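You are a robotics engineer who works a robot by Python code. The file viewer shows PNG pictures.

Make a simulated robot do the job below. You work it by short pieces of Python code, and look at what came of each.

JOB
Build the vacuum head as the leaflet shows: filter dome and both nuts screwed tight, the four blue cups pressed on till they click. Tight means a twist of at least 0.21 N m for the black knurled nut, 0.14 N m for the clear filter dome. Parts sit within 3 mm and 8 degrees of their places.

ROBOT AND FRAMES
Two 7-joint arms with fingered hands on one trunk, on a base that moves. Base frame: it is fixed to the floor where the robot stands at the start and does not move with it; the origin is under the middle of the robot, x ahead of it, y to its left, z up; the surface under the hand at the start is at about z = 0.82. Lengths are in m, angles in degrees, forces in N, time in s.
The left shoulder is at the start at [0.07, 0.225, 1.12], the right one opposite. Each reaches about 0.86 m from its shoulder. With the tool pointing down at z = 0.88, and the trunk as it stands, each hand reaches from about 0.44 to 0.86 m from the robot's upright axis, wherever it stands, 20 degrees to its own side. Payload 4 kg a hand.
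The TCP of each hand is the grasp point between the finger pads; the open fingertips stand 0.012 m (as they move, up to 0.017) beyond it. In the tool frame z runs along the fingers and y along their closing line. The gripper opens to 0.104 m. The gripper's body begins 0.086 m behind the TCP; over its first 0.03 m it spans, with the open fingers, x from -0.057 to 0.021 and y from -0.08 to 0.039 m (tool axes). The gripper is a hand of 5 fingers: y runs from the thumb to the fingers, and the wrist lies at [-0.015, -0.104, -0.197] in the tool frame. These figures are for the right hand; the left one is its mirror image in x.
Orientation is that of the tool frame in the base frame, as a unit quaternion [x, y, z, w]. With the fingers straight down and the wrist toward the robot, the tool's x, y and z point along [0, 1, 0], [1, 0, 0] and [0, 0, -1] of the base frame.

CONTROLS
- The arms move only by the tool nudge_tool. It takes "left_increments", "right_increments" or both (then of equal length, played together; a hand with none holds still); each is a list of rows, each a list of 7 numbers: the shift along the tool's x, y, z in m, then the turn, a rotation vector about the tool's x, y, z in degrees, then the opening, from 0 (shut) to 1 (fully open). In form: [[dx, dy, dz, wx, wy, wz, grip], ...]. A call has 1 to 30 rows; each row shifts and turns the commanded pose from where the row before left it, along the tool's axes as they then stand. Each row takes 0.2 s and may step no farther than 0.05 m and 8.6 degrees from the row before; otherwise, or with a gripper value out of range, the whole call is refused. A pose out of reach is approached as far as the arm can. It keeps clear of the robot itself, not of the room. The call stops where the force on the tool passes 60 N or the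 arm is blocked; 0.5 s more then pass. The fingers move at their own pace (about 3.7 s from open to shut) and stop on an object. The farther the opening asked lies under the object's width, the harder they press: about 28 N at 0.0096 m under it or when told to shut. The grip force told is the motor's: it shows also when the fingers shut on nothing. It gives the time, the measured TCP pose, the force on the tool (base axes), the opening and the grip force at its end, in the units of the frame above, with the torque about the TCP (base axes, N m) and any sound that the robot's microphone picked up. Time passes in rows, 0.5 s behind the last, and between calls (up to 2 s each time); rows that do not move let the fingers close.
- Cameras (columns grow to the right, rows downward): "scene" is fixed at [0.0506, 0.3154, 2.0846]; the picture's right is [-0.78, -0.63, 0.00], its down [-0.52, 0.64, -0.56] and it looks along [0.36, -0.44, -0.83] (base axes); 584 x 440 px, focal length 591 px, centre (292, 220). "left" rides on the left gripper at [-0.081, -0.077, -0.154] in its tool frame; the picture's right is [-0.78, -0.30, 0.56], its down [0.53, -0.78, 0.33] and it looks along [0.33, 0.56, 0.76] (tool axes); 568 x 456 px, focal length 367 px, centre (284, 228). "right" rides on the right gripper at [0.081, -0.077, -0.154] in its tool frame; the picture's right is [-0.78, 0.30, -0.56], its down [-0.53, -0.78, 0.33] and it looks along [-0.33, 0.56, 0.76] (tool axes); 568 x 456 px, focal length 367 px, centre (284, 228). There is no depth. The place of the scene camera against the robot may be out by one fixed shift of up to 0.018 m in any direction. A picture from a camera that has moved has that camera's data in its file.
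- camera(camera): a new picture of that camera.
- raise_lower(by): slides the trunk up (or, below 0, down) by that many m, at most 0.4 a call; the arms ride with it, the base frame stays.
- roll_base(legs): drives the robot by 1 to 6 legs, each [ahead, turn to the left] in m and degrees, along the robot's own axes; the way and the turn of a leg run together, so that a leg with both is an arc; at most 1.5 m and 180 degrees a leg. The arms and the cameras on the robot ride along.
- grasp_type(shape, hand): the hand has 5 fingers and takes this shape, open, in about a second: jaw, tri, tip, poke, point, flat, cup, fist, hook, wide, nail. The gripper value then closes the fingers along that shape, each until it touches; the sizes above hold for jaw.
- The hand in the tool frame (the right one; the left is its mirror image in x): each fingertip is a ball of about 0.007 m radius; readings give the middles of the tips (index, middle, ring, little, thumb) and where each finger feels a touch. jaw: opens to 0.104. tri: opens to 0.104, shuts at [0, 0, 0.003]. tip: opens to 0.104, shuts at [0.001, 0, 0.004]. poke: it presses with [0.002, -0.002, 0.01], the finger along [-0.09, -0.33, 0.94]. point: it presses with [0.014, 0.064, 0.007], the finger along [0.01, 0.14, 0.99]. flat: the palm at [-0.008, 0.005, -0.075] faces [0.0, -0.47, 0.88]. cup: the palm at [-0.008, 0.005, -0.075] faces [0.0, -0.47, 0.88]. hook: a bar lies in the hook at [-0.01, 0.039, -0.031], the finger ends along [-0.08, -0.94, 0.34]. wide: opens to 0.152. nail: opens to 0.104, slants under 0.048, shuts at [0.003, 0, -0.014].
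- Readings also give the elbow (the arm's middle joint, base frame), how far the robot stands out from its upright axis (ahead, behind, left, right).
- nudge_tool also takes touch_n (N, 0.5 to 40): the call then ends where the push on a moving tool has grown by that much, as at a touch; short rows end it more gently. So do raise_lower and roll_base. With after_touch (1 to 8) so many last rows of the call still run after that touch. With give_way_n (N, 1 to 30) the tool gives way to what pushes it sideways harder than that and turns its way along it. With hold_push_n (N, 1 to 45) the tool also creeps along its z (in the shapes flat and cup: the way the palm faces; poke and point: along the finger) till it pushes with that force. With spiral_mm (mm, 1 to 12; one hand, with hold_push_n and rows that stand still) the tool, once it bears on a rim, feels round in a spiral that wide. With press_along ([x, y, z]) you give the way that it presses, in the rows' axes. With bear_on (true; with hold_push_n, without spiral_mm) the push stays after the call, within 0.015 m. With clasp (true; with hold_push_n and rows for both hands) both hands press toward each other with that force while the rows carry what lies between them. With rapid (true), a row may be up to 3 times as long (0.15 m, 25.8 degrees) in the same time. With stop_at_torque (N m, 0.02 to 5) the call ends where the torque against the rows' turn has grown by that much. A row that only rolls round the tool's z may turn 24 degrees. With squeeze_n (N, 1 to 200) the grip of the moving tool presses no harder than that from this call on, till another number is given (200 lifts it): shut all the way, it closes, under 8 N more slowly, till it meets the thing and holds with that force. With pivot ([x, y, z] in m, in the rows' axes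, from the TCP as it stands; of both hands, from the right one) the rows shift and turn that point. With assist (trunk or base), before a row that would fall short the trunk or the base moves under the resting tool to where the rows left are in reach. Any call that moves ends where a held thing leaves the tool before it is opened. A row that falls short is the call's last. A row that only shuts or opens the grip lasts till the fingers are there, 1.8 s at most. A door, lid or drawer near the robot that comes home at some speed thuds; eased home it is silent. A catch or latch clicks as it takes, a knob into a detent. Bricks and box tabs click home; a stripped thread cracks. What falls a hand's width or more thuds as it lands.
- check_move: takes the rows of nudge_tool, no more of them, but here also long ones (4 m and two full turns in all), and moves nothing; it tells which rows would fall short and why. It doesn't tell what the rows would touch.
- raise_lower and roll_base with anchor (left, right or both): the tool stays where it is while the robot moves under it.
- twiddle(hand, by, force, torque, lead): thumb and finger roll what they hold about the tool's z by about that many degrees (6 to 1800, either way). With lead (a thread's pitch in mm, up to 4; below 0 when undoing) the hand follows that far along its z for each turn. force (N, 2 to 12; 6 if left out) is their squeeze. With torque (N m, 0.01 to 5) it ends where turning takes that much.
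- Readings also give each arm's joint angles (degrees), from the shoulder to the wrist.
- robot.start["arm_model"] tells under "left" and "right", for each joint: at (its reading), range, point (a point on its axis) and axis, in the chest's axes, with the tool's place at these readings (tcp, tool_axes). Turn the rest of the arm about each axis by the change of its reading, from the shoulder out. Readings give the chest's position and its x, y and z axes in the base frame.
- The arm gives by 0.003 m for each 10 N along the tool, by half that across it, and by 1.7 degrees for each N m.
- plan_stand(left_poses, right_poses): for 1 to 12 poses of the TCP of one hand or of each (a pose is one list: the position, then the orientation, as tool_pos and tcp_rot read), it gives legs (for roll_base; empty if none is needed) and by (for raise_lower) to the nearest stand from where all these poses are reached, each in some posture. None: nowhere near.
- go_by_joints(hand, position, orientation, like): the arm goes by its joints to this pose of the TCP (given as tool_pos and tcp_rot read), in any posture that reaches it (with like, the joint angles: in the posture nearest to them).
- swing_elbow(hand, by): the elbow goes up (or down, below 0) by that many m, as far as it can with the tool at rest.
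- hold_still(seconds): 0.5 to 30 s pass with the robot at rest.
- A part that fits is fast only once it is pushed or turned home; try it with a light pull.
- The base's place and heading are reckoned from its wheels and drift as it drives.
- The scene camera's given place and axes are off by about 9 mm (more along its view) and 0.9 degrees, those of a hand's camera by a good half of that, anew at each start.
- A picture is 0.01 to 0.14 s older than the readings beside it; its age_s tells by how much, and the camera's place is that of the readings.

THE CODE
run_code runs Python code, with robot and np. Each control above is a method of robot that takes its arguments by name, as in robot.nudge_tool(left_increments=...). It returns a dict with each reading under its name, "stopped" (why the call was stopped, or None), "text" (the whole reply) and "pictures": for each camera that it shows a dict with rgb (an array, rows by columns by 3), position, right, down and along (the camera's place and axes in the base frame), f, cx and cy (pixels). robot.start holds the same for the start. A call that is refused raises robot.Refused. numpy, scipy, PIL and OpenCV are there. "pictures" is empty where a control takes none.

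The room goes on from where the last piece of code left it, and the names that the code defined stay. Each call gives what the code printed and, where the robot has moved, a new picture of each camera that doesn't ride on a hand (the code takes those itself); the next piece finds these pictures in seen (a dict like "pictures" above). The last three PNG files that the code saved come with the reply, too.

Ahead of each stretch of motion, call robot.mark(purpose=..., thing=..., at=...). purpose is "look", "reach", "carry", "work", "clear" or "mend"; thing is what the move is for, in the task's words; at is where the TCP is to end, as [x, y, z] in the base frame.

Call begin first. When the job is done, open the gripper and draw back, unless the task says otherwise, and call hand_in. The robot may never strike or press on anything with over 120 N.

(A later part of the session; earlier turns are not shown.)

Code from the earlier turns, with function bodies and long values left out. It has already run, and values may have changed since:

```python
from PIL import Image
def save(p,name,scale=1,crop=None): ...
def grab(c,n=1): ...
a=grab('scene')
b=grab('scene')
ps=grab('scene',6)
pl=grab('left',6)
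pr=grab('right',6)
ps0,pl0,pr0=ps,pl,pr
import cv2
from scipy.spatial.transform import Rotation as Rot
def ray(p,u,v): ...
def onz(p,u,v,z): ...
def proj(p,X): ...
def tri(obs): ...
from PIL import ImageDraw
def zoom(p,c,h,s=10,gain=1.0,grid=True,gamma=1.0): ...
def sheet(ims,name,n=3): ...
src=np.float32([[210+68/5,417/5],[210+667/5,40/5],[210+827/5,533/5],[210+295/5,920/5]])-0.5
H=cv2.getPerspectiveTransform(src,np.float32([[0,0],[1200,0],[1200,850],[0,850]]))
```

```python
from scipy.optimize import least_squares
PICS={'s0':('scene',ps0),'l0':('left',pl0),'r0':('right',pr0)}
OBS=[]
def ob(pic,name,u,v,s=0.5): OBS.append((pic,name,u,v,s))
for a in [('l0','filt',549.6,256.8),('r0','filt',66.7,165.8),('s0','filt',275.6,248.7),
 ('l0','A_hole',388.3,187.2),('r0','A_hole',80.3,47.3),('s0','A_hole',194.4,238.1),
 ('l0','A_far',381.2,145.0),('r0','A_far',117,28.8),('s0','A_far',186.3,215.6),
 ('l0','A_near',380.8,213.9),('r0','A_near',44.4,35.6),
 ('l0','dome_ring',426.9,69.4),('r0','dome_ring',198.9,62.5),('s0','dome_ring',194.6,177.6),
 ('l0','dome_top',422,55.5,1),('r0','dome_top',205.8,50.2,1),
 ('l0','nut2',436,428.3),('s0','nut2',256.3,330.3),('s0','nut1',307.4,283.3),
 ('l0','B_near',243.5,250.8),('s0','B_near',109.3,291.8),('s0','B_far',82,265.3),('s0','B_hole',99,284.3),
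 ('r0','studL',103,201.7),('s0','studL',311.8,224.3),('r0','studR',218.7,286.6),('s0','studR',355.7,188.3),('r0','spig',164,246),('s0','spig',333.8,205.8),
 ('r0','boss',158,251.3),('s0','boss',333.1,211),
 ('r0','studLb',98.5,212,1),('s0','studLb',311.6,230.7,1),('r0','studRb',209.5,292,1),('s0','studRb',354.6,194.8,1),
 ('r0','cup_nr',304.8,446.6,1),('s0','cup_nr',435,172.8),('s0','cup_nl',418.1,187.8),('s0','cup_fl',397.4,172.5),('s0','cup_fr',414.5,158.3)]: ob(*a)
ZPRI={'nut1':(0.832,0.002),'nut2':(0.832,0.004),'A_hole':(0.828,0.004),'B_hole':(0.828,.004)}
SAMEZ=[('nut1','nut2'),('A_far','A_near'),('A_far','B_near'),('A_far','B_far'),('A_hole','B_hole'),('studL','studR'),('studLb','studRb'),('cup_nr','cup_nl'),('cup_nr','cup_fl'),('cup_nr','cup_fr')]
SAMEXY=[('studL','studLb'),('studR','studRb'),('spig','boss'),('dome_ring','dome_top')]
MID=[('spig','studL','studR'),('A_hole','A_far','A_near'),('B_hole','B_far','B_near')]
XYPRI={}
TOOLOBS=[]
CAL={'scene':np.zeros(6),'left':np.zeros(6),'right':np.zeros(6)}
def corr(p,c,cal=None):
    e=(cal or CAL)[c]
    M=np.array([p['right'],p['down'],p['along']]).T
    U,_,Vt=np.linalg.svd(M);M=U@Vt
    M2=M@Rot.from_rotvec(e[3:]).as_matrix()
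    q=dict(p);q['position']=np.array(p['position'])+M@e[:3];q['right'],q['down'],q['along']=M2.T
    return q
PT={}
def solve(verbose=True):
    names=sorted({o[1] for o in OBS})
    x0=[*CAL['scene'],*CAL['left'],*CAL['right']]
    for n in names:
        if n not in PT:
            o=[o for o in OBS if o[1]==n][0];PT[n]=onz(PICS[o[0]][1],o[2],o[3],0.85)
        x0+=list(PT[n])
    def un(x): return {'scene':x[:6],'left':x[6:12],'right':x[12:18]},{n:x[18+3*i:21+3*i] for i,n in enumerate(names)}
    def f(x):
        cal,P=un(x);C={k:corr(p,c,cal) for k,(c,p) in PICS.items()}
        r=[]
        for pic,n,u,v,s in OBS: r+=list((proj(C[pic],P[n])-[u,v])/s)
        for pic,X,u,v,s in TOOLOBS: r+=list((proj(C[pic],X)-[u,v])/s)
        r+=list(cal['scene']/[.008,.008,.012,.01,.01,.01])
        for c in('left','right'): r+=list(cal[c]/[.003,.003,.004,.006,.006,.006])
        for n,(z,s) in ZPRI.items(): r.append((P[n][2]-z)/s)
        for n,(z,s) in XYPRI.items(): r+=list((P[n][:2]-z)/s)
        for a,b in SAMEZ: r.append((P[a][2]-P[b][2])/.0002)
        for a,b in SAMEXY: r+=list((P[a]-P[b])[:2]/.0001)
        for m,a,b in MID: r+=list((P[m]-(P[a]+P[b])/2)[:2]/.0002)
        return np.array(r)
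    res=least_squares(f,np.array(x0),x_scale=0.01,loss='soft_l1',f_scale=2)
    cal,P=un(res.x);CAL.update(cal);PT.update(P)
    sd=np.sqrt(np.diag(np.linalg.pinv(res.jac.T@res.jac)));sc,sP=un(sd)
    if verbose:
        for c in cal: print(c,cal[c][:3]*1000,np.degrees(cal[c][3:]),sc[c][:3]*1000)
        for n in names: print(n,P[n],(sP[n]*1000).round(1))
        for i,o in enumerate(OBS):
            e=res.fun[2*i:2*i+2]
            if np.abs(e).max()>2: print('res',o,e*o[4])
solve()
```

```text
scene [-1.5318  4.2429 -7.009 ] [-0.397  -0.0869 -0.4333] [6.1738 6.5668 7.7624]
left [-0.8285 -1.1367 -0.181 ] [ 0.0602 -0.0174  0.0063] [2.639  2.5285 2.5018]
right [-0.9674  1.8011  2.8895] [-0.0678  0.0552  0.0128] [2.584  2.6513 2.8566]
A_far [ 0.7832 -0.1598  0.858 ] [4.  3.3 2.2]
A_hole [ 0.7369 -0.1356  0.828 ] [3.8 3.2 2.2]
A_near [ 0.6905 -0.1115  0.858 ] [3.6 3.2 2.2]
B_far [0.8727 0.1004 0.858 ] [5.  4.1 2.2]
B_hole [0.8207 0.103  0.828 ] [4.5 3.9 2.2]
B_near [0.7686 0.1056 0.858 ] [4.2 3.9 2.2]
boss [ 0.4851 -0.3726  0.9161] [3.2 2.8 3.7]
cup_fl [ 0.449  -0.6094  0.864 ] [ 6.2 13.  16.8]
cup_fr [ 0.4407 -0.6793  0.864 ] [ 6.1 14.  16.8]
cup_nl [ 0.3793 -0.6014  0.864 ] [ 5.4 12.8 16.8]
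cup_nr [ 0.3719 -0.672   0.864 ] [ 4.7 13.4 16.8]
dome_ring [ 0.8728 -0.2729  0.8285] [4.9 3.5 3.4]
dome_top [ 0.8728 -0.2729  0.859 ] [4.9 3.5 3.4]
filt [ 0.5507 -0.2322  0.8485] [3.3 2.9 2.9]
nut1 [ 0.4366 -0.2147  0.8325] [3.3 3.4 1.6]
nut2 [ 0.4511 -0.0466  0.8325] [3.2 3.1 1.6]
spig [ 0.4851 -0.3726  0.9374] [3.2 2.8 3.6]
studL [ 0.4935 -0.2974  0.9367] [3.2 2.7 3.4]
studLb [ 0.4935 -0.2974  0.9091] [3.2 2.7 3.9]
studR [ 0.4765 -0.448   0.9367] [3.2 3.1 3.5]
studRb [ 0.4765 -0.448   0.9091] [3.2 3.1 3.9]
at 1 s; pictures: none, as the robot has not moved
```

```python
cs=corr(ps0,'scene');cl=corr(pl0,'left');cr=corr(pr0,'right')
for uv in [(324,349),(459,220),(527,154),(39,260),(358,48),(120,358),(250,420)]: print('table',uv,onz(cs,*uv,0.82))
print('leaf BL',tri([(cs,269,184),(cr,210.6,166)]));print('leaf TL',tri([(cs,223.6,83.4),(cr,345.6,7.5)]))
print('leaf BR',onz(cs,375.4,106.6,.82),'back',onz(cs,223,146.5,.82),onz(cl,506,2,.82))
for uv in [(380,178),(418,206),(449,179)]: print('tray',onz(cs,*uv,0.826))
print('base corner',onz(cs,528,380,0.3),onz(cs,528,380,0.2),'leg',onz(cs,438,288,0))
def dia(p,X,pts): return [np.linalg.norm((onz(p,u,v,X[2])-X)[:2])*2000 for u,v in pts]
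print('filt',dia(cl,PT['filt'],[(535.7,256.5),(563.6,257),(549,245.8),(543.2,256.8),(556,256.8)]))
print('dome',dia(cl,PT['dome_ring'],[(414.4,72),(439.4,66),(423,80)]))
print('nut',dia(cl,PT['nut2'],[(421.2,426),(451,431),(435,412.8),(438,444.3)]))
print('boss',dia(cr,PT['boss'],[(147.3,251),(169,252),(157,241)]),'spig',dia(cr,PT['spig'],[(160.3,246),(168,246),(164,242.3)]))
print('stud',dia(cr,PT['studL'],[(99.3,201.5),(106.8,202)]))
print('cup',dia(cr,PT['cup_nr'],[(297,446),(314.8,446),(306.5,434)]))
print('bar', [onz(cl,u,v,.828) for u,v in[(380,231.5),(397.5,229.5),(396,146),(380,187),(397,187)]])
AM=robot.start['arm_model']
def fk(h,q,chest=np.array([0,0,1.1191]),yaw=0,full=False):
    m=AM[h];R=np.eye(3);t=np.zeros(3);pts=[]
    for i in range(7):
        p=np.array(m['point'][i]);a=np.array(m['axis'][i]);a=a/np.linalg.norm(a)
        pts.append(R@p+t)
        Ri=Rot.from_rotvec(a*np.radians(q[i]-m['at'][i])).as_matrix()
        t=t+R@(p-Ri@p);R=R@Ri
    Y=Rot.from_euler('z',yaw,degrees=True).as_matrix()
    P=Y@(R@np.array(m['tcp'])+t)+chest;RR=Y@R@np.array(m['tool_axes']).T
    if full: return P,RR,np.array(pts)@Y.T+chest
    return P,RR
R0=np.array([[0,1,0],[1,0,0],[0,0,-1.]]).T
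def Rd(yaw): return Rot.from_euler('z',yaw,degrees=True).as_matrix()@R0
def pose(p,yaw): return [*map(float,p),*map(float,Rot.from_matrix(Rd(yaw)).as_quat())]
for h,n,p,y in [('right','dome',[.873,-.273,.85],0),('right','dome',[.873,-.273,.85],-10),('right','A',[.737,-.136,.832],62.5),('left','A',[.737,-.136,.832],-117.5),('left','A',[.737,-.136,.832],62.5),('left','B',[.821,.103,.832],-93),('left','B',[.821,.103,.832],87),('right','B',[.821,.103,.832],87),('right','sR',[.4765,-.448,.92],83.6),('left','sL',[.4935,-.297,.92],-96.4),('left','sR',[.4765,-.448,.92],-96.4)]:
    print(h,n,y,robot.plan_stand(**{h+'_poses':[pose(p,y)]})['text'])
```

```text
table (324, 349) [ 0.3077 -0.1138  0.82  ]
table (459, 220) [ 0.253  -0.6137  0.82  ]
table (527, 154) [ 0.2206 -0.9293  0.82  ]
table (39, 260) [0.9918 0.1514 0.82  ]
table (358, 48) [ 0.8461 -0.9881  0.82  ]
table (120, 358) [0.646  0.1928 0.82  ]
table (250, 420) [0.3317 0.1097 0.82  ]
leaf BL (array([ 0.704 , -0.3859,  0.8216]), [array([0.4, 1.1]), array([ 1.6, -1. ])])
leaf TL (array([ 0.8537, -0.4018,  1.0853]), [array([-0. ,  0.1]), array([ 0.2, -0. ])])
leaf BR [ 0.6531 -0.8094  0.82  ] back [ 0.8947 -0.4072  0.82  ] [ 0.8937 -0.4056  0.82  ]
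tray [ 0.4871 -0.5925  0.826 ]
tray [ 0.3575 -0.5794  0.826 ]
tray [ 0.3415 -0.7085  0.826 ]
base corner [-0.1329 -0.614   0.3   ] [-0.143  -0.6663  0.2   ] leg [ 0.2837 -0.8833  0.    ]
filt [np.float64(23.05042754745358), np.float64(22.21274912732446), np.float64(22.926630334615503), np.float64(10.571033697046152), np.float64(10.208285572773535)]
dome [np.float64(37.8895534858724), np.float64(34.43056354835066), np.float64(36.11775031167607)]
nut [np.float64(30.344256038283785), np.float64(29.246861323579978), np.float64(29.289233427108798), np.float64(29.377595440038355)]
boss [np.float64(23.664777555708913), np.float64(24.584281363364624), np.float64(25.114320211880216)] spig [np.float64(7.928177195248415), np.float64(8.721305473119232), np.float64(8.56819855105015)]
stud [np.float64(6.842629213488508), np.float64(7.19442091441157)]
cup [np.float64(25.503659113993386), np.float64(34.2830891001789), np.float64(29.819977545402395)]
bar [array([ 0.6846, -0.0952,  0.828 ]), array([ 0.6735, -0.1166,  0.828 ]), array([ 0.7892, -0.1755,  0.828 ]), array([ 0.7452, -0.1261,  0.828 ]), array([ 0.7296, -0.1456,  0.828 ])]
right dome 0 legs: [[0.0, -33.7], [0.2704, 0.0], [0.0, 33.7]]
by: 0.0
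right dome -10 legs: [[0.0, -33.7], [0.2704, 0.0], [0.0, 33.7]]
by: 0.0
right A 62.5 legs: [[0.0, -26.6], [0.1677, 0.0], [0.0, 26.6]]
by: 0.0
left A -117.5 legs: [[0.0, -45.0], [0.3182, 0.0], [0.0, 45.0]]
by: 0.0
left A 62.5 legs: [[0.0, -33.7], [0.2704, 0.0], [0.0, 33.7]]
by: 0.0
left B -93 legs: [[0.0, -26.6], [0.3354, 0.0], [0.0, 26.6]]
by: 0.0
left B 87 legs: [[0.0, -33.7], [0.2704, 0.0], [0.0, 33.7]]
by: -0.1
right B 87 legs: [[0.0, -26.6], [0.1677, 0.0], [0.0, 86.6]]
by: 0.0
right sR 83.6 legs: [[0.0, -90.0], [0.075, 0.0], [0.0, 90.0]]
by: 0.0
left sL -96.4 legs: [[0.0, -45.0], [0.1061, 0.0], [0.0, 45.0]]
by: 0.0
left sR -96.4 legs: [[0.0, -45.0], [0.2121, 0.0], [0.0, 45.0]]
by: 0.0
at 1 s; pictures: scene
```

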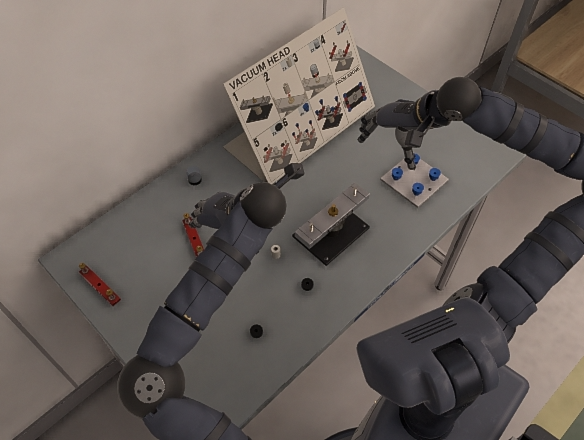

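```python
im=zoom(ps0,(420,350),130,4,gamma=0.6,grid=False);d=ImageDraw.Draw(im);x0,y0,s=im.info['o']
for z,col in((0.0,'red'),(0.25,'yellow')):
    c=np.array([[.27*np.cos(t),.27*np.sin(t),z] for t in np.linspace(0,6.283,60)]);uv=(proj(cs,c)-[x0,y0])*s
    for u,v in uv: d.ellipse([u-1,v-1,u+1,v+1],fill=col)
im.save('s.png')
def ik(h,P,R,q0,chest,yaw,w=0.0):
    rg=np.array(AM[h]['range']);q0=np.clip(q0,rg[:,0]+1,rg[:,1]-1)
    def f(q):
        p,r=fk(h,q,chest,yaw)
        m=np.maximum(0,20-np.minimum(q-rg[:,0],rg[:,1]-q))
        return np.r_[(p-P)*1000,np.degrees(Rot.from_matrix(r@R.T).as_rotvec())*3,(q-q0)*0.004,m*0.05]
    s=least_squares(f,q0,bounds=(rg[:,0],rg[:,1]),max_nfev=60)
    return s.x,np.linalg.norm(s.fun[:6]),np.minimum(s.x-rg[:,0],rg[:,1]-s.x).min()
import time
t=time.time()
TL=[('filt',[.551,-.232,.845],-40),('spig',[.485,-.373,.945],-55),('dome',[.873,-.273,.85],-35),('spig',[.485,-.373,.945],-55),('A',[.737,-.136,.832],-117.5),('sR',[.4765,-.448,.92],-96.4),('B',[.821,.103,.832],-93),('sL',[.4935,-.297,.92],-96.4)]
TR=[('filt',[.551,-.232,.845],20),('spig',[.485,-.373,.945],20),('n1',[.437,-.215,.832],30),('sR',[.4765,-.448,.93],0),('n2',[.451,-.047,.832],45),('sL',[.4935,-.297,.93],20),('c',[.44,-.68,.86],-30),('c',[.375,-.6,.86],-30),('p',[.425,-.442,.97],0),('p',[.545,-.303,.97],0)]
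def evalstand(x,y,hd,z):
    for h,T in(('left',TL),('right',TR)):
        q=np.array(AM[h]['at'])
        for n,p,yw in T:
            q,e,m=ik(h,np.array(p),Rd(yw),q,np.array([x,y,z]),hd)
            print(h,n,yw,q.round(0),round(e,1),round(m,0),fk(h,q,np.array([x,y,z]),hd,True)[2][3].round(2))
evalstand(.104,-.06,-30,1.119);print(time.time()-t)
```

```text
left filt -40 [  86.   38. -101.  124. -138.   75.  -94.] 0.0 20.0 [0.61 0.13 1.1 ]
left spig -55 [  95.   14.  -91.  107. -121.   76. -108.] 0.0 37.0 [ 0.59 -0.01  1.15]
left dome -35 [  86.   22.  -98.   46. -102.   46. -153.] 0.0 19.0 [0.6  0.04 1.1 ]
left spig -55 [ 102.   14.  -98.  107. -117.   70. -104.] 0.0 37.0 [ 0.58 -0.01  1.18]
left A -117.5 [ 114.   47. -147.  104. -122.    5. -172.] 99.1 0.0 [0.58 0.19 1.2 ]
left sR -96.4 [  99.    7. -101.   85.  -89.   44. -166.] 0.0 6.0 [ 0.57 -0.05  1.16]
left B -93 [ 116.   77. -147.  100. -130.   13. -172.] 122.6 0.0 [0.51 0.34 1.14]
left sL -96.4 [ 113.   29. -117.  114.  -90.   33. -160.] 0.0 12.0 [0.59 0.09 1.23]
right filt 20 [ 52.  14. -61. 107.  41. -80.  24.] 0.0 35.0 [ 0.25 -0.48  0.93]
right spig 20 [ 56.  35. -44. 118.  64. -87.  14.] 0.0 26.0 [ 0.17 -0.56  0.98]
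right n1 30 [ 42.  24. -62. 128.  41. -83.  22.] 0.0 16.0 [ 0.18 -0.5   0.9 ]
right sR 0 [ 52.  42. -40. 118.  56. -88.  25.] 0.0 26.0 [ 0.13 -0.58  0.97]
right n2 45 [ 47.  -1. -75. 114.  38. -83.  22.] 0.0 22.0 [ 0.28 -0.39  0.9 ]
right sL 20 [ 55.  25. -49. 120.  55. -91.  23.] 0.0 24.0 [ 0.21 -0.53  0.96]
right c -30 [ 35.  46. -18.  96.  43. -79.  17.] 0.0 36.0 [ 0.06 -0.57  0.94]
right c -30 [ 19.  54. -12. 119.  44. -82.  30.] 0.0 25.0 [-0.01 -0.56  0.94]
right p 0 [ 51.  46. -32. 127.  63. -95.  28.] 0.0 17.0 [ 0.11 -0.59  0.98]
right p 0 [ 69.  20. -57. 112.  50. -95.  44.] 0.0 20.0 [ 0.26 -0.52  1.01]
0.863459587097168
at 1 s; pictures: s.png
```

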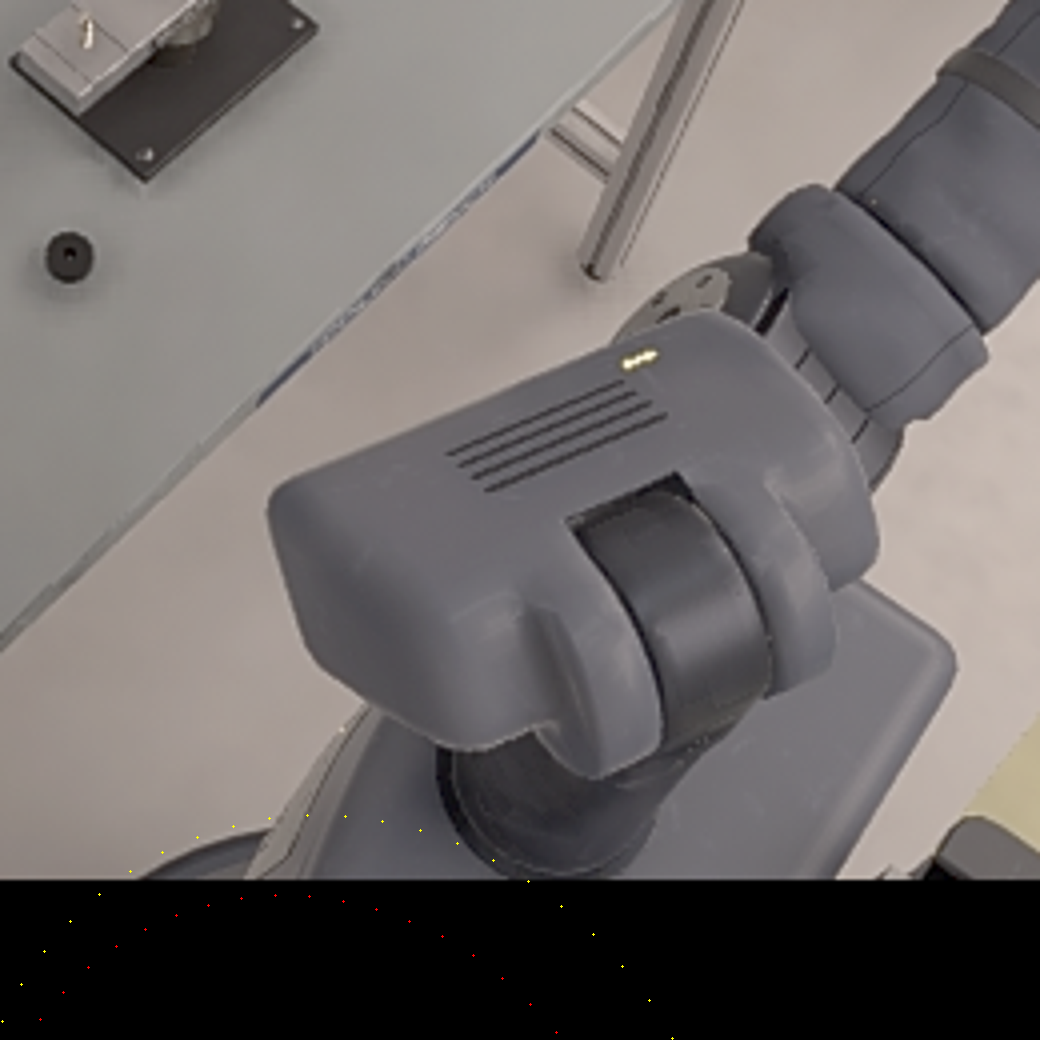

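```python
ST=dict(robot.start)
def cur(h): return np.array(ST[h+'_tool_pos']),Rot.from_quat(ST[h+'_tcp_rot']).as_matrix()
def longrows(p,R,W,g=1):
    rows=[]
    for p2,R2 in W:
        rows.append([*map(float,R.T@(np.array(p2)-p)),*map(float,np.degrees(Rot.from_matrix(R.T@R2).as_rotvec())),g]);p,R=np.array(p2),R2
    return rows
def chk(h,W,stand=None):
    if stand is not None:
        x,y,hd,dz=stand;Y=Rot.from_euler('z',-hd,degrees=True).as_matrix()
        W=[(Y@(np.array(p)-[x,y,dz]),Y@R) for p,R in W]
    return robot.check_move(**{h+'_increments':longrows(*cur(h),W)})['text']
def Wp(*L): return [(np.array(l[:3]),Rd(l[3])) for l in L]
for stand in [(.104,-.06,-30,0),(.1,-.1,-45,0),(.08,-.08,-45,0),(.07,-.1,-55,0)]:
    print(stand)
    print(chk('left',Wp([.551,-.232,.845,-55],[.485,-.373,.98,-60],[.873,-.273,.85,-35],[.485,-.373,.98,-60],[.737,-.136,.832,-117.5],[.4765,-.448,.92,-96.4],[.821,.103,.832,-93],[.4935,-.297,.92,-96.4]),stand))
rng=np.random.default_rng(0)
def allik(h,p,R,stand,n=12):
    rg=np.array(AM[h]['range']);out=[]
    for i in range(n):
        q,e,m=ik(h,np.array(p),R,rng.uniform(rg[:,0],rg[:,1])*.7,np.array([stand[0],stand[1],1.119+stand[3]]),stand[2])
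        if e<1: out.append((q.round(0),round(m),fk(h,q,np.array([stand[0],stand[1],1.119+stand[3]]),stand[2],True)[2][3].round(2)))
    return out
for p,y in [([.737,-.136,.832],-117.5),([.821,.103,.832],-93)]:
    for o in allik('left',p,Rd(y),(.104,-.06,-30,0),20): print(y,o)
```

```text
(0.104, -0.06, -30, 0)
left hand would fall short: row 5, 6, 7, 8 (row 5: joint 7 at its end (1 is at the shoulder); short by 0.199 m and 31.0 degrees; another posture of the arm reaches the last pose; with assist the robot looks for a place from which the rows are in reach)
left fingertips at the last pose, as now bent (base frame): [[0.474, -0.065, 0.917], [0.49, -0.059, 0.916], [0.506, -0.054, 0.92], [0.518, -0.045, 0.939], [0.432, 0.044, 0.918]]
(0.1, -0.1, -45, 0)
left hand would fall short: row 5, 6, 7, 8 (row 5: joint 7 at its end (1 is at the shoulder); short by 0.198 m and 31.0 degrees; another posture of the arm reaches the last pose; with assist the robot looks for a place from which the rows are in reach)
left fingertips at the last pose, as now bent (base frame): [[0.449, 0.091, 0.917], [0.463, 0.1, 0.916], [0.477, 0.11, 0.92], [0.487, 0.122, 0.939], [0.381, 0.186, 0.918]]
(0.08, -0.08, -45, 0)
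left hand would fall short: row 5, 6, 7, 8 (row 5: joint 7 at its end (1 is at the shoulder); short by 0.201 m and 31.0 degrees; another posture of the arm reaches the last pose; with assist the robot looks for a place from which the rows are in reach)
left fingertips at the last pose, as now bent (base frame): [[0.477, 0.091, 0.917], [0.491, 0.1, 0.916], [0.505, 0.11, 0.92], [0.515, 0.122, 0.939], [0.409, 0.186, 0.918]]
(0.07, -0.1, -55, 0)
left hand would fall short: row 5, 6, 7, 8 (row 5: joint 7 at its end (1 is at the shoulder); short by 0.214 m and 33.0 degrees; another posture of the arm reaches the last pose; with assist the robot looks for a place from which the rows are in reach)
left fingertips at the last pose, as now bent (base frame): [[0.444, 0.192, 0.917], [0.456, 0.204, 0.916], [0.468, 0.216, 0.92], [0.475, 0.229, 0.939], [0.36, 0.274, 0.918]]
-117.5 (array([ 100.,   42., -128.,   69.,  -29.,   57.,   92.]), 19, array([0.6 , 0.16, 1.15]))
-117.5 (array([ 102.,  -12.,  131.,   69.,  -92.,  -88., -140.]), 11, array([ 0.53, -0.11,  1.17]))
-117.5 (array([ 102.,  -12.,  130.,   69.,  -91.,  -88., -140.]), 11, array([ 0.53, -0.11,  1.17]))
-117.5 (array([ 57.,  40., -45.,  69., -87.,  87., 111.]), 28, array([0.57, 0.16, 0.99]))
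-117.5 (array([ 51.,  34., -29.,  69., -98.,  95., 111.]), 20, array([0.56, 0.14, 0.96]))
-117.5 (array([ 51.,  33., -29.,  69., -99.,  95., 110.]), 20, array([0.56, 0.14, 0.95]))
-117.5 (array([ 51.,  34., -29.,  69.,  81., -95., -69.]), 20, array([0.56, 0.14, 0.96]))
-117.5 (array([ 77.,  47., -84.,  69., -61.,  70., 106.]), 45, array([0.59, 0.18, 1.07]))
-117.5 (array([ 79.,  47., -87.,  69., -59.,  69., 105.]), 46, array([0.59, 0.18, 1.07]))
-117.5 (array([ 51.,  34., -30.,  69., -98.,  95., 111.]), 20, array([0.56, 0.14, 0.96]))
-117.5 (array([ 51.,  33., -29.,  69.,  81., -96., -70.]), 19, array([0.56, 0.14, 0.95]))
-117.5 (array([102., -12., 130.,  69.,  89.,  88.,  40.]), 11, array([ 0.53, -0.11,  1.17]))
-117.5 (array([ 51.,  33., -29.,  69.,  81., -96., -70.]), 19, array([0.56, 0.14, 0.95]))
-117.5 (array([ 50.,  33., -28.,  69.,  81., -96., -70.]), 19, array([0.56, 0.14, 0.95]))
-117.5 (array([  93.,   45., -112.,   69.,  -42.,   61.,   98.]), 35, array([0.6 , 0.17, 1.12]))
-117.5 (array([ 76.,  47., -82.,  69., -63.,  71., 106.]), 44, array([0.59, 0.18, 1.06]))
-93 (array([ 42.,  51.,  -9.,  57.,  81., -96., -77.]), 19, array([0.54, 0.24, 0.98]))
-93 (array([-65., 130.,   7.,  57.,  11.,  62.,  69.]), 1, array([0.58, 0.22, 1.19]))
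-93 (array([100.,  20., 127.,  57.,  85.,  89.,  44.]), 20, array([0.6 , 0.06, 1.16]))
-93 (array([ 44.,  56., -20.,  57., -90.,  91., 103.]), 24, array([0.54, 0.26, 0.99]))
-93 (array([ 42.,  52., -11.,  57., -98.,  95., 103.]), 20, array([0.54, 0.25, 0.98]))
-93 (array([-65., 129.,   8.,  57.,   9.,  62.,  69.]), 1, array([0.58, 0.22, 1.19]))
-93 (array([ 55.,  64., -49.,  57., -71.,  80., 101.]), 35, array([0.54, 0.28, 1.04]))
-93 (array([ 43.,  55., -18.,  57.,  88., -92., -77.]), 23, array([0.54, 0.26, 0.99]))
-93 (array([-64., 131.,   5.,  57.,  13.,  62.,  67.]), 2, array([0.58, 0.21, 1.19]))
-93 (array([ 42.,  52., -10.,  57.,  82., -96., -77.]), 19, array([0.54, 0.25, 0.98]))
-93 (array([ 48.,  61., -34.,  57., 100., -85., -77.]), 30, array([0.54, 0.27, 1.02]))
-93 (array([ 49.,  61., -37.,  57., 102., -84., -77.]), 31, array([0.54, 0.28, 1.02]))
-93 (array([ 42.,  52., -12.,  57., -96.,  95., 103.]), 20, array([0.54, 0.25, 0.98]))
at 1 s; pictures: scene
```

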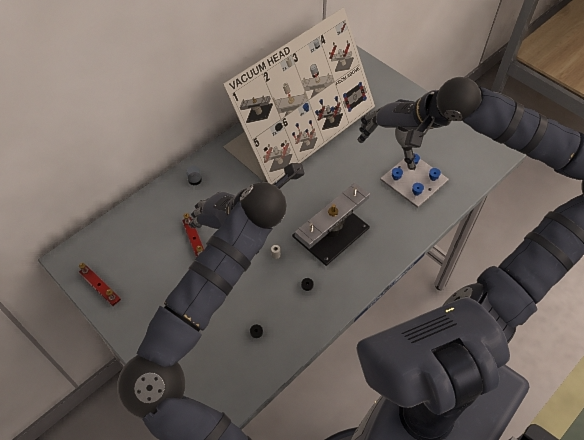

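```python
def Rt(yaw,tilt): return Rd(yaw)@Rot.from_euler('y',tilt,degrees=True).as_matrix()
print(Rt(87,20)@np.array([-.015,-.104,-.197]))
def ev(st,tilt,pr=False):
    x,y,hd,dz=st;ch=np.array([x,y,1.119+dz]);out=[]
    T=[('dome',[.873,-.273,.85],Rd(-5)),('A',[.737,-.136,.832],Rd(62.5)),('B',[.821,.103,.832],Rt(87,tilt)),('sR',[.4765,-.448,.96],Rd(83.6)),('sL',[.4935,-.297,.96],Rt(83.6,tilt)),('spig',[.485,-.373,.99],Rd(20)),('n1',[.437,-.215,.832],Rd(60)),('n2',[.451,-.047,.832],Rd(80)),('p',[.442,-.291,1.0],Rd(40)),('p',[.425,-.442,1.0],Rd(10)),('c',[.44,-.68,.86],Rd(-30))]
    for n,p,R in T:
        q,e,m=ik('right',np.array(p),R,np.array([55,40,-45,100,70,-80,30.]),ch,hd)
        out.append(round(m) if e<1 else -round(e))
        if pr: print(n,q.round(0),round(e,1),round(m),fk('right',q,ch,hd,True)[2][3].round(2))
    return out
t=time.time()
for st in [(.11,0,0,0),(.11,0,10,0),(.1,.02,20,0),(.08,.04,30,0),(.08,.07,20,0),(.07,.12,10,0),(.06,.16,0,0),(.07,.12,20,0),(.1,.02,20,.06),(.08,.07,20,.05)]:
    for tilt in (0,15): print(st,tilt,round(np.hypot(st[0]-.3946,st[1]-.162),3),ev(st,tilt))
print(time.time()-t)
```

```text
[ 0.0759 -0.1081  0.18  ]
(0.11, 0, 0, 0) 0 0.327 [49, 44, -33, 17, 20, 12, 3, 11, 3, 12, 26]
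(0.11, 0, 0, 0) 15 0.327 [49, 44, -62, 17, 20, 12, 3, 11, 3, 12, 26]
(0.11, 0, 10, 0) 0 0.327 [49, 46, -7, 10, 18, 9, -6, 3, 0, 12, 19]
(0.11, 0, 10, 0) 15 0.327 [49, 46, -37, 10, 31, 9, -6, 3, 0, 12, 19]
(0.1, 0.02, 20, 0) 0 0.327 [44, 49, 37, 20, 16, 13, -3, -8, 3, 12, 20]
(0.1, 0.02, 20, 0) 15 0.327 [44, 49, -15, 20, 29, 13, -3, -8, 3, 12, 20]
(0.08, 0.04, 30, 0) 0 0.337 [53, 39, 38, 12, 14, 13, 4, -12, 0, -1, 21]
(0.08, 0.04, 30, 0) 15 0.337 [53, 39, -3, 12, 20, 13, 4, -12, 0, -1, 21]
(0.08, 0.07, 20, 0) 0 0.328 [50, 46, 31, 19, 12, 17, 8, 2, 13, 13, 18]
(0.08, 0.07, 20, 0) 15 0.328 [50, 46, -21, 19, 23, 17, 8, 2, 13, 13, 18]
(0.07, 0.12, 10, 0) 0 0.327 [32, 39, -14, 4, 16, 18, 18, 11, 18, 18, 41]
(0.07, 0.12, 10, 0) 15 0.327 [32, 39, -45, 4, 12, 18, 18, 11, 18, 18, 41]
(0.06, 0.16, 0, 0) 0 0.335 [-24, 36, -42, 8, 19, 19, 29, 21, 19, 18, 37]
(0.06, 0.16, 0, 0) 15 0.335 [-24, 36, -73, 8, 15, 19, 29, 21, 19, 18, 37]
(0.07, 0.12, 20, 0) 0 0.327 [47, 42, 29, 18, 8, 17, 17, 6, 13, 12, 25]
(0.07, 0.12, 20, 0) 15 0.327 [47, 42, -23, 18, 19, 17, 17, 6, 13, 12, 25]
(0.1, 0.02, 20, 0.06) 0 0.327 [54, 56, 28, 22, 22, 12, 5, 3, 1, -11, 26]
(0.1, 0.02, 20, 0.06) 15 0.327 [54, 56, -23, 22, 32, 12, 5, 3, 1, -11, 26]
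(0.08, 0.07, 20, 0.05) 0 0.328 [55, 52, 22, 20, 28, 19, 12, 6, 11, 1, 33]
(0.08, 0.07, 20, 0.05) 15 0.328 [55, 52, -27, 20, 31, 19, 12, 6, 11, 1, 33]
11.853647232055664
at 1 s; pictures: none, as the robot has not moved
```

```python
for stand in [(.093,.016,20,0.0),(.093,.016,20,0.05),(.085,.04,25,0.05)]:
    print(stand)
    print(chk('right',Wp([.551,-.232,.98,20],[.551,-.232,.845,20],[.485,-.373,1.0,10],[.873,-.273,.85,-5],[.485,-.373,1.0,10],[.737,-.136,.832,62.5],[.4765,-.448,.98,83.6],[.4765,-.448,.92,83.6],[.821,.103,.832,87],[.4935,-.297,.98,83.6]),stand))
    for yw in (-60,-40,-20,0,20,40,60,90):
        print(yw,chk('right',Wp([.551,-.232,.98,20],[.485,-.373,1.0,yw]),stand).split('\n')[0][:130])
# where do the fingertips project
im=zoom(pr0,(330,300),160,3,grid=False,gamma=.7);d=ImageDraw.Draw(im);x0,y0,s=im.info['o']
p,R=cur('right')
for t in ST['right_fingertips']:
    X=p+R@np.array(t)
    for c,col in((pr0,'red'),(cr,'yellow')):
        u,v=(proj(c,X)-[x0,y0])*s;r=0.007*367/((X-c['position'])@c['along'])*s
        d.ellipse([u-r,v-r,u+r,v+r],outline=col)
im.save('r.png')
```

```text
(0.093, 0.016, 20, 0.0)
every row is in reach
right fingertips at the last pose, as now bent (base frame): [[0.29, -0.376, 0.976], [0.305, -0.383, 0.975], [0.321, -0.39, 0.979], [0.333, -0.399, 0.998], [0.243, -0.483, 0.977]]
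-60 right hand would fall short: row 2 (row 2: joint 4 at its end (1 is at the shoulder); short by 0.123 m and 63.0 degrees; the last 
-40 right hand would fall short: row 2 (row 2: joint 4 at its end (1 is at the shoulder); short by 0.104 m and 40.0 degrees; the last 
-20 every row is in reach
0 every row is in reach
20 every row is in reach
40 every row is in reach
60 every row is in reach
90 every row is in reach
(0.093, 0.016, 20, 0.05)
every row is in reach
right fingertips at the last pose, as now bent (base frame): [[0.29, -0.376, 0.926], [0.305, -0.383, 0.925], [0.321, -0.39, 0.929], [0.333, -0.399, 0.948], [0.243, -0.483, 0.927]]
-60 right hand would fall short: row 2 (row 2: joint 4 at its end (1 is at the shoulder); short by 0.133 m and 68.0 degrees; the last 
-40 right hand would fall short: row 2 (row 2: joint 4 at its end (1 is at the shoulder); short by 0.127 m and 49.0 degrees; the last 
-20 right hand would fall short: row 2 (row 2: joint 4 at its end (1 is at the shoulder); short by 0.104 m and 27.0 degrees; the last 
0 every row is in reach
20 every row is in reach
40 every row is in reach
60 every row is in reach
90 every row is in reach
(0.085, 0.04, 25, 0.05)
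every row is in reach
right fingertips at the last pose, as now bent (base frame): [[0.253, -0.425, 0.926], [0.268, -0.433, 0.925], [0.282, -0.442, 0.929], [0.294, -0.451, 0.948], [0.197, -0.528, 0.927]]
-60 right hand would fall short: row 2 (row 2: joint 4 at its end (1 is at the shoulder); short by 0.11 m and 56.0 degrees; another po
-40 every row is in reach
-20 every row is in reach
0 every row is in reach
20 every row is in reach
40 every row is in reach
60 every row is in reach
90 every row is in reach
at 1 s; pictures: scene, r.png
```

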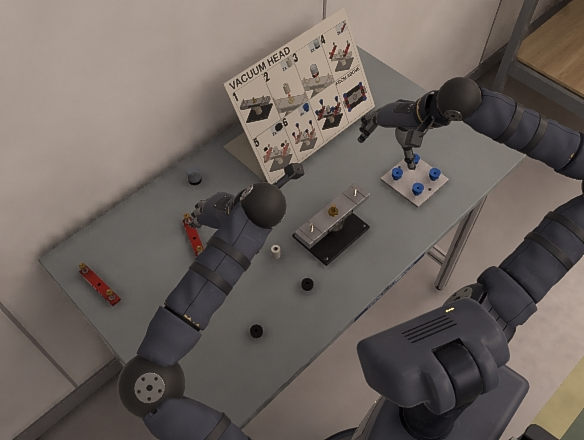

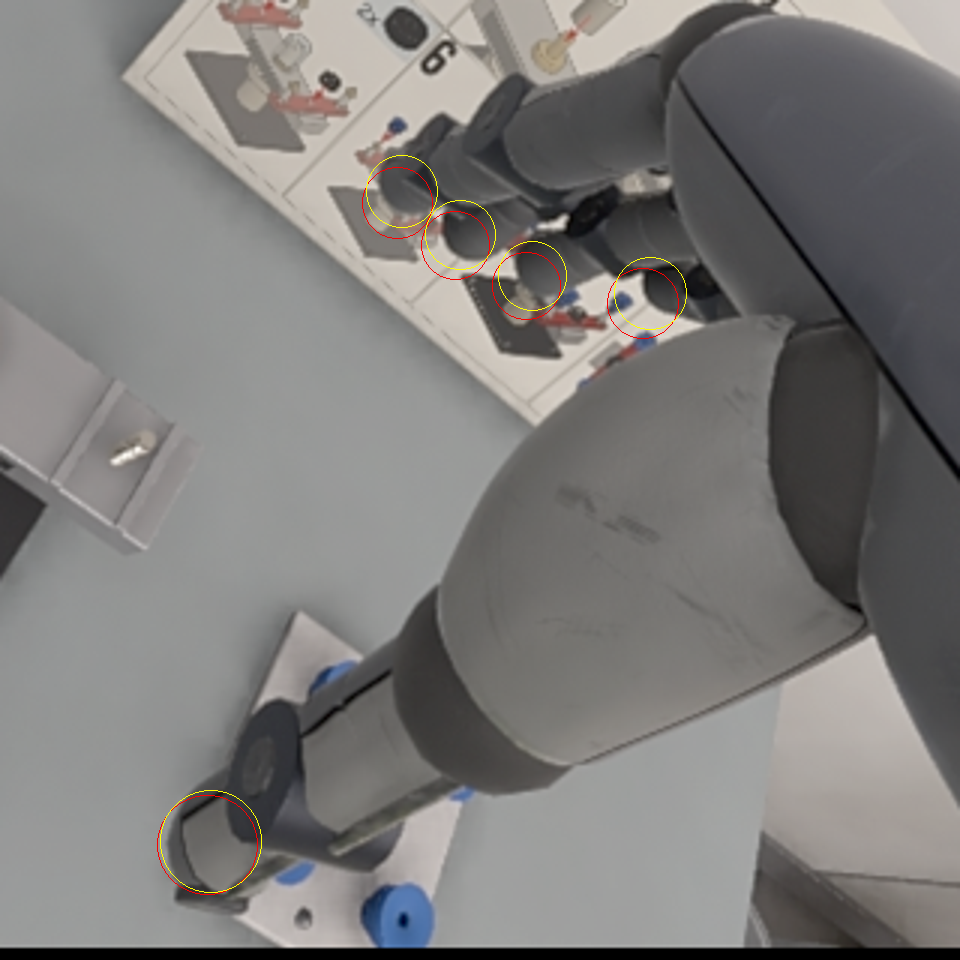

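```python
def show(r,h='right'):
    global ST
    ST.update({k:v for k,v in r.items() if k not in('pictures',)})
    skip=('left_' if h=='right' else 'right_')
    for l in r['text'].split('\n'):
        if l.startswith((skip,'chest axes','stands out','trunk travel',h+'_shape',h+'_tcp_rot')): continue
        print(l)
    e=Rot.from_matrix(cur(h)[1]@R0.T).as_euler('zyx',degrees=True);print('yaw,tilt',e.round(2),'pics',list(r.get('pictures',{})))
robot.mark(purpose='reach',thing='filter',at=[0.61,-0.21,1.169])
r=robot.roll_base(legs=[[0.095,22]]);show(r)
r=robot.grasp_type(shape='tip',hand='right');show(r)
p=grab('right',4);PICS['r1']=('right',p);save(p,'r.png',2)
```

```text
time_s: 2.7
right_tool_pos: [0.6069, -0.2221, 1.1687]
right_force: [0.0, -1.1, 0.4]
right_wrist_torque: [0.0, -0.02, -0.03]
right_width: 0.1036
right_grasp_force: 0.0
right_fingertips: [[0.006, 0.0581, 0.0025], [-0.0102, 0.0591, 0.0037], [-0.027, 0.0583, -0.0001], [-0.0424, 0.0569, -0.018], [0.0002, -0.059, 0.0021]]
right_joint angles: [29.8, 117.2, 0.2, 113.5, 112.6, -73.0, 21.9]
right_elbow: [0.2915, -0.46, 1.259]
robot x, y, heading: [0.0917, 0.0206, 21.3]
chest position: [0.0922, 0.0168, 1.1191]
yaw,tilt [21.35  0.   -0.  ] pics []
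time_s: 3.6
right_tool_pos: [0.6071, -0.2216, 1.1684]
right_force: [0.6, -0.2, 1.1]
right_wrist_torque: [0.0, 0.05, -0.01]
right_width: 0.0976
right_grasp_force: 0.1
right_fingertips: [[0.0007, 0.0575, 0.0022], [-0.008, -0.0033, -0.0423], [-0.0256, -0.0071, -0.0518], [-0.0364, -0.0094, -0.057], [0.0002, -0.059, 0.0021]]
right_joint angles: [29.9, 117.2, 0.1, 113.6, 112.6, -73.0, 21.9]
right_elbow: [0.2937, -0.4611, 1.2616]
robot x, y, heading: [0.0917, 0.0206, 21.3]
chest position: [0.0926, 0.0173, 1.1191]
yaw,tilt [21.35  0.   -0.  ] pics []
at 5 s; pictures: scene, r.png
```

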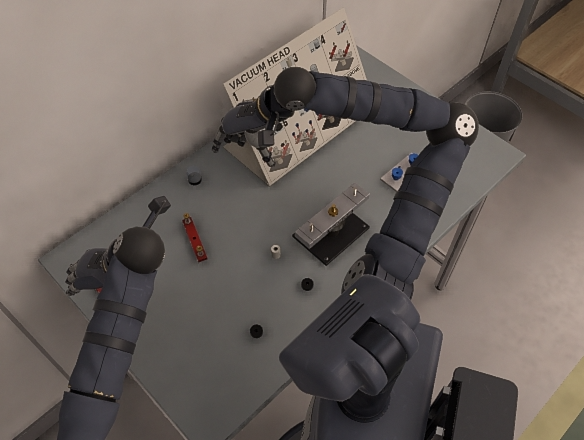

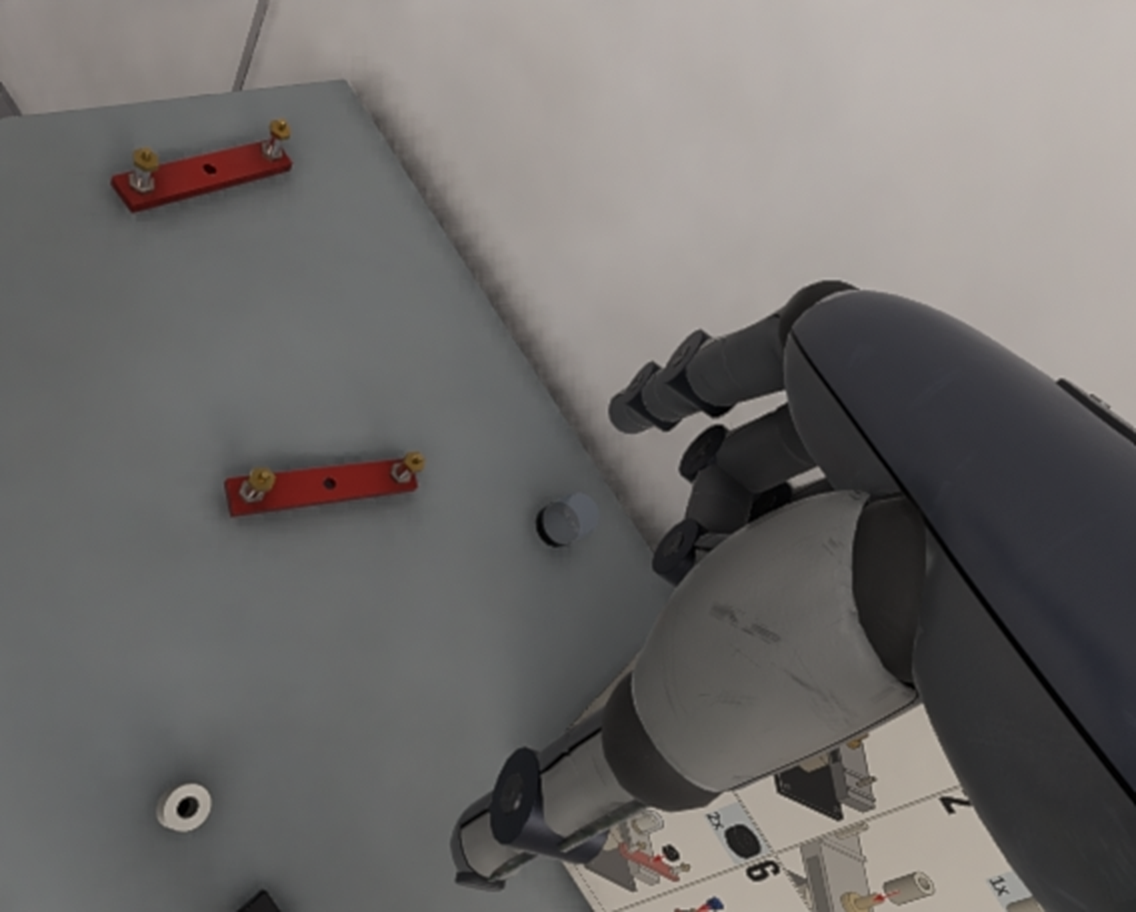

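```python
STAND={'s0':0,'l0':0,'r0':0}   # default = 1 (reference)
SC={0:np.zeros(3)}
PE={}
def cam(k,cal=None,sc=None,pe=None):
    c,p=PICS[k];q=corr(p,c,cal);sc=SC if sc is None else sc;pe=PE if pe is None else pe
    s=STAND.get(k,1)
    if s in sc:
        e=sc[s];Y=Rot.from_rotvec([0,0,e[2]]).as_matrix();o=np.array([.09,.02,0])
        q['position']=Y@(q['position']-o)+o+[e[0],e[1],0]
        for a in('right','down','along'): q[a]=Y@q[a]
    if k in pe:
        e=pe[k];Y=Rot.from_rotvec(e[3:]).as_matrix();q['position']=q['position']+e[:3]
        for a in('right','down','along'): q[a]=Y@q[a]
    return q
def solve(show_=None):
    names=sorted({o[1] for o in OBS});pk=sorted({o[0] for o in OBS if PICS[o[0]][0]!='scene'});sk=sorted(SC)
    x0=[*CAL['scene'],*CAL['left'],*CAL['right']]
    for n in names:
        if n not in PT:
            o=[o for o in OBS if o[1]==n][0];PT[n]=onz(cam(o[0]),o[2],o[3],0.85)
        x0+=list(PT[n])
    i1=len(x0)
    for k in sk: x0+=list(SC[k])
    i2=len(x0)
    for k in pk: x0+=list(PE.get(k,np.zeros(6)))
    def un(x): return {'scene':x[:6],'left':x[6:12],'right':x[12:18]},{n:x[18+3*i:21+3*i] for i,n in enumerate(names)},{k:x[i1+3*i:i1+3*i+3] for i,k in enumerate(sk)},{k:x[i2+6*i:i2+6*i+6] for i,k in enumerate(pk)}
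    allk=sorted({o[0] for o in OBS});G={k:[o for o in OBS if o[0]==k] for k in allk};order=[o for k in allk for o in G[k]]
    UV={k:np.array([o[2:5] for o in G[k]],float) for k in allk}
    def f(x):
        cal,P,sc,pe=un(x);r=[]
        for k in allk: r+=list(((proj(cam(k,cal,sc,pe),np.array([P[o[1]] for o in G[k]]))-UV[k][:,:2])/UV[k][:,2:]).ravel())
        r+=list(cal['scene']/[.008,.008,.012,.01,.01,.01])
        for c in('left','right'): r+=list(cal[c]/[.003,.003,.004,.006,.006,.006])
        for k in sk: r+=list(sc[k]/[.003,.003,.015])
        for k in pk: r+=list(pe[k]/[.0004,.0004,.0004,.001,.001,.001])
        for n,(z,s) in ZPRI.items(): r.append((P[n][2]-z)/s)
        for n,(z,s) in XYPRI.items(): r+=list((P[n][:2]-z)/s)
        for a,b in SAMEZ: r.append((P[a][2]-P[b][2])/.0002)
        for a,b in SAMEXY: r+=list((P[a]-P[b])[:2]/.0001)
        for m,a,b in MID: r+=list((P[m]-(P[a]+P[b])/2)[:2]/.0002)
        return np.array(r)
    res=least_squares(f,np.array(x0),x_scale=0.002,loss='soft_l1',f_scale=2,max_nfev=25)
    cal,P,sc,pe=un(res.x);CAL.update(cal);PT.update(P);SC.update(sc);PE.update(pe)
    sd=np.sqrt(np.diag(np.linalg.pinv(res.jac.T@res.jac)));s_c,sP,_,_=un(sd)
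    c='right';print(c,cal[c][:3]*1000,np.degrees(cal[c][3:]),s_c[c][:3]*1000,'cost',res.cost,len(OBS),{k:v for k,v in SC.items()})
    for n in (show_ or names): print(n,P[n],(sP[n]*1000).round(1))
    for i,o in enumerate(order):
        e=res.fun[2*i:2*i+2]
        if np.abs(e).max()>2: print('res',o,e*o[4])
def look(k,names,h=20,s=10,n=3,name='z.png',**kw):
    c=cam(k);ims=[]
    for nm in names:
        uv=proj(c,PT[nm] if isinstance(nm,str) else nm)
        if not(-5<uv[0]<573 and -5<uv[1]<461): print(nm,'out',uv);continue
        im=zoom(c,uv,h,s,**kw);x0,y0,_=im.info['o'];d=ImageDraw.Draw(im);u,v=(uv-[x0,y0])*s
        d.line([u-4,v,u+4,v],fill='lime');d.line([u,v-4,u,v+4],fill='lime');d.text((5,2*h*s-14),f'{k} {nm if isinstance(nm,str) else ""} {uv.round(1)}',fill='lime');ims.append(im);print(nm,uv.round(1),'origin',x0,y0)
    if name: sheet(ims,name,n)
    return ims
look('r1',['filt','dome_ring','A_hole','A_far','A_near','B_hole','B_far','B_near'],gamma=.8)
```

```text
filt [ 95.8 395. ] origin 76 375
dome_ring [280.  255.2] origin 260 235
A_hole [164.6 235.7] origin 145 216
A_far [206.9 224.6] origin 187 205
A_near [131.  233.3] origin 111 213
B_hole [102.9  79.3] origin 83 59
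B_far [137.8  58.5] origin 118 39
B_near [71.2 73.8] origin 51 54
at 5 s; pictures: z.png
```

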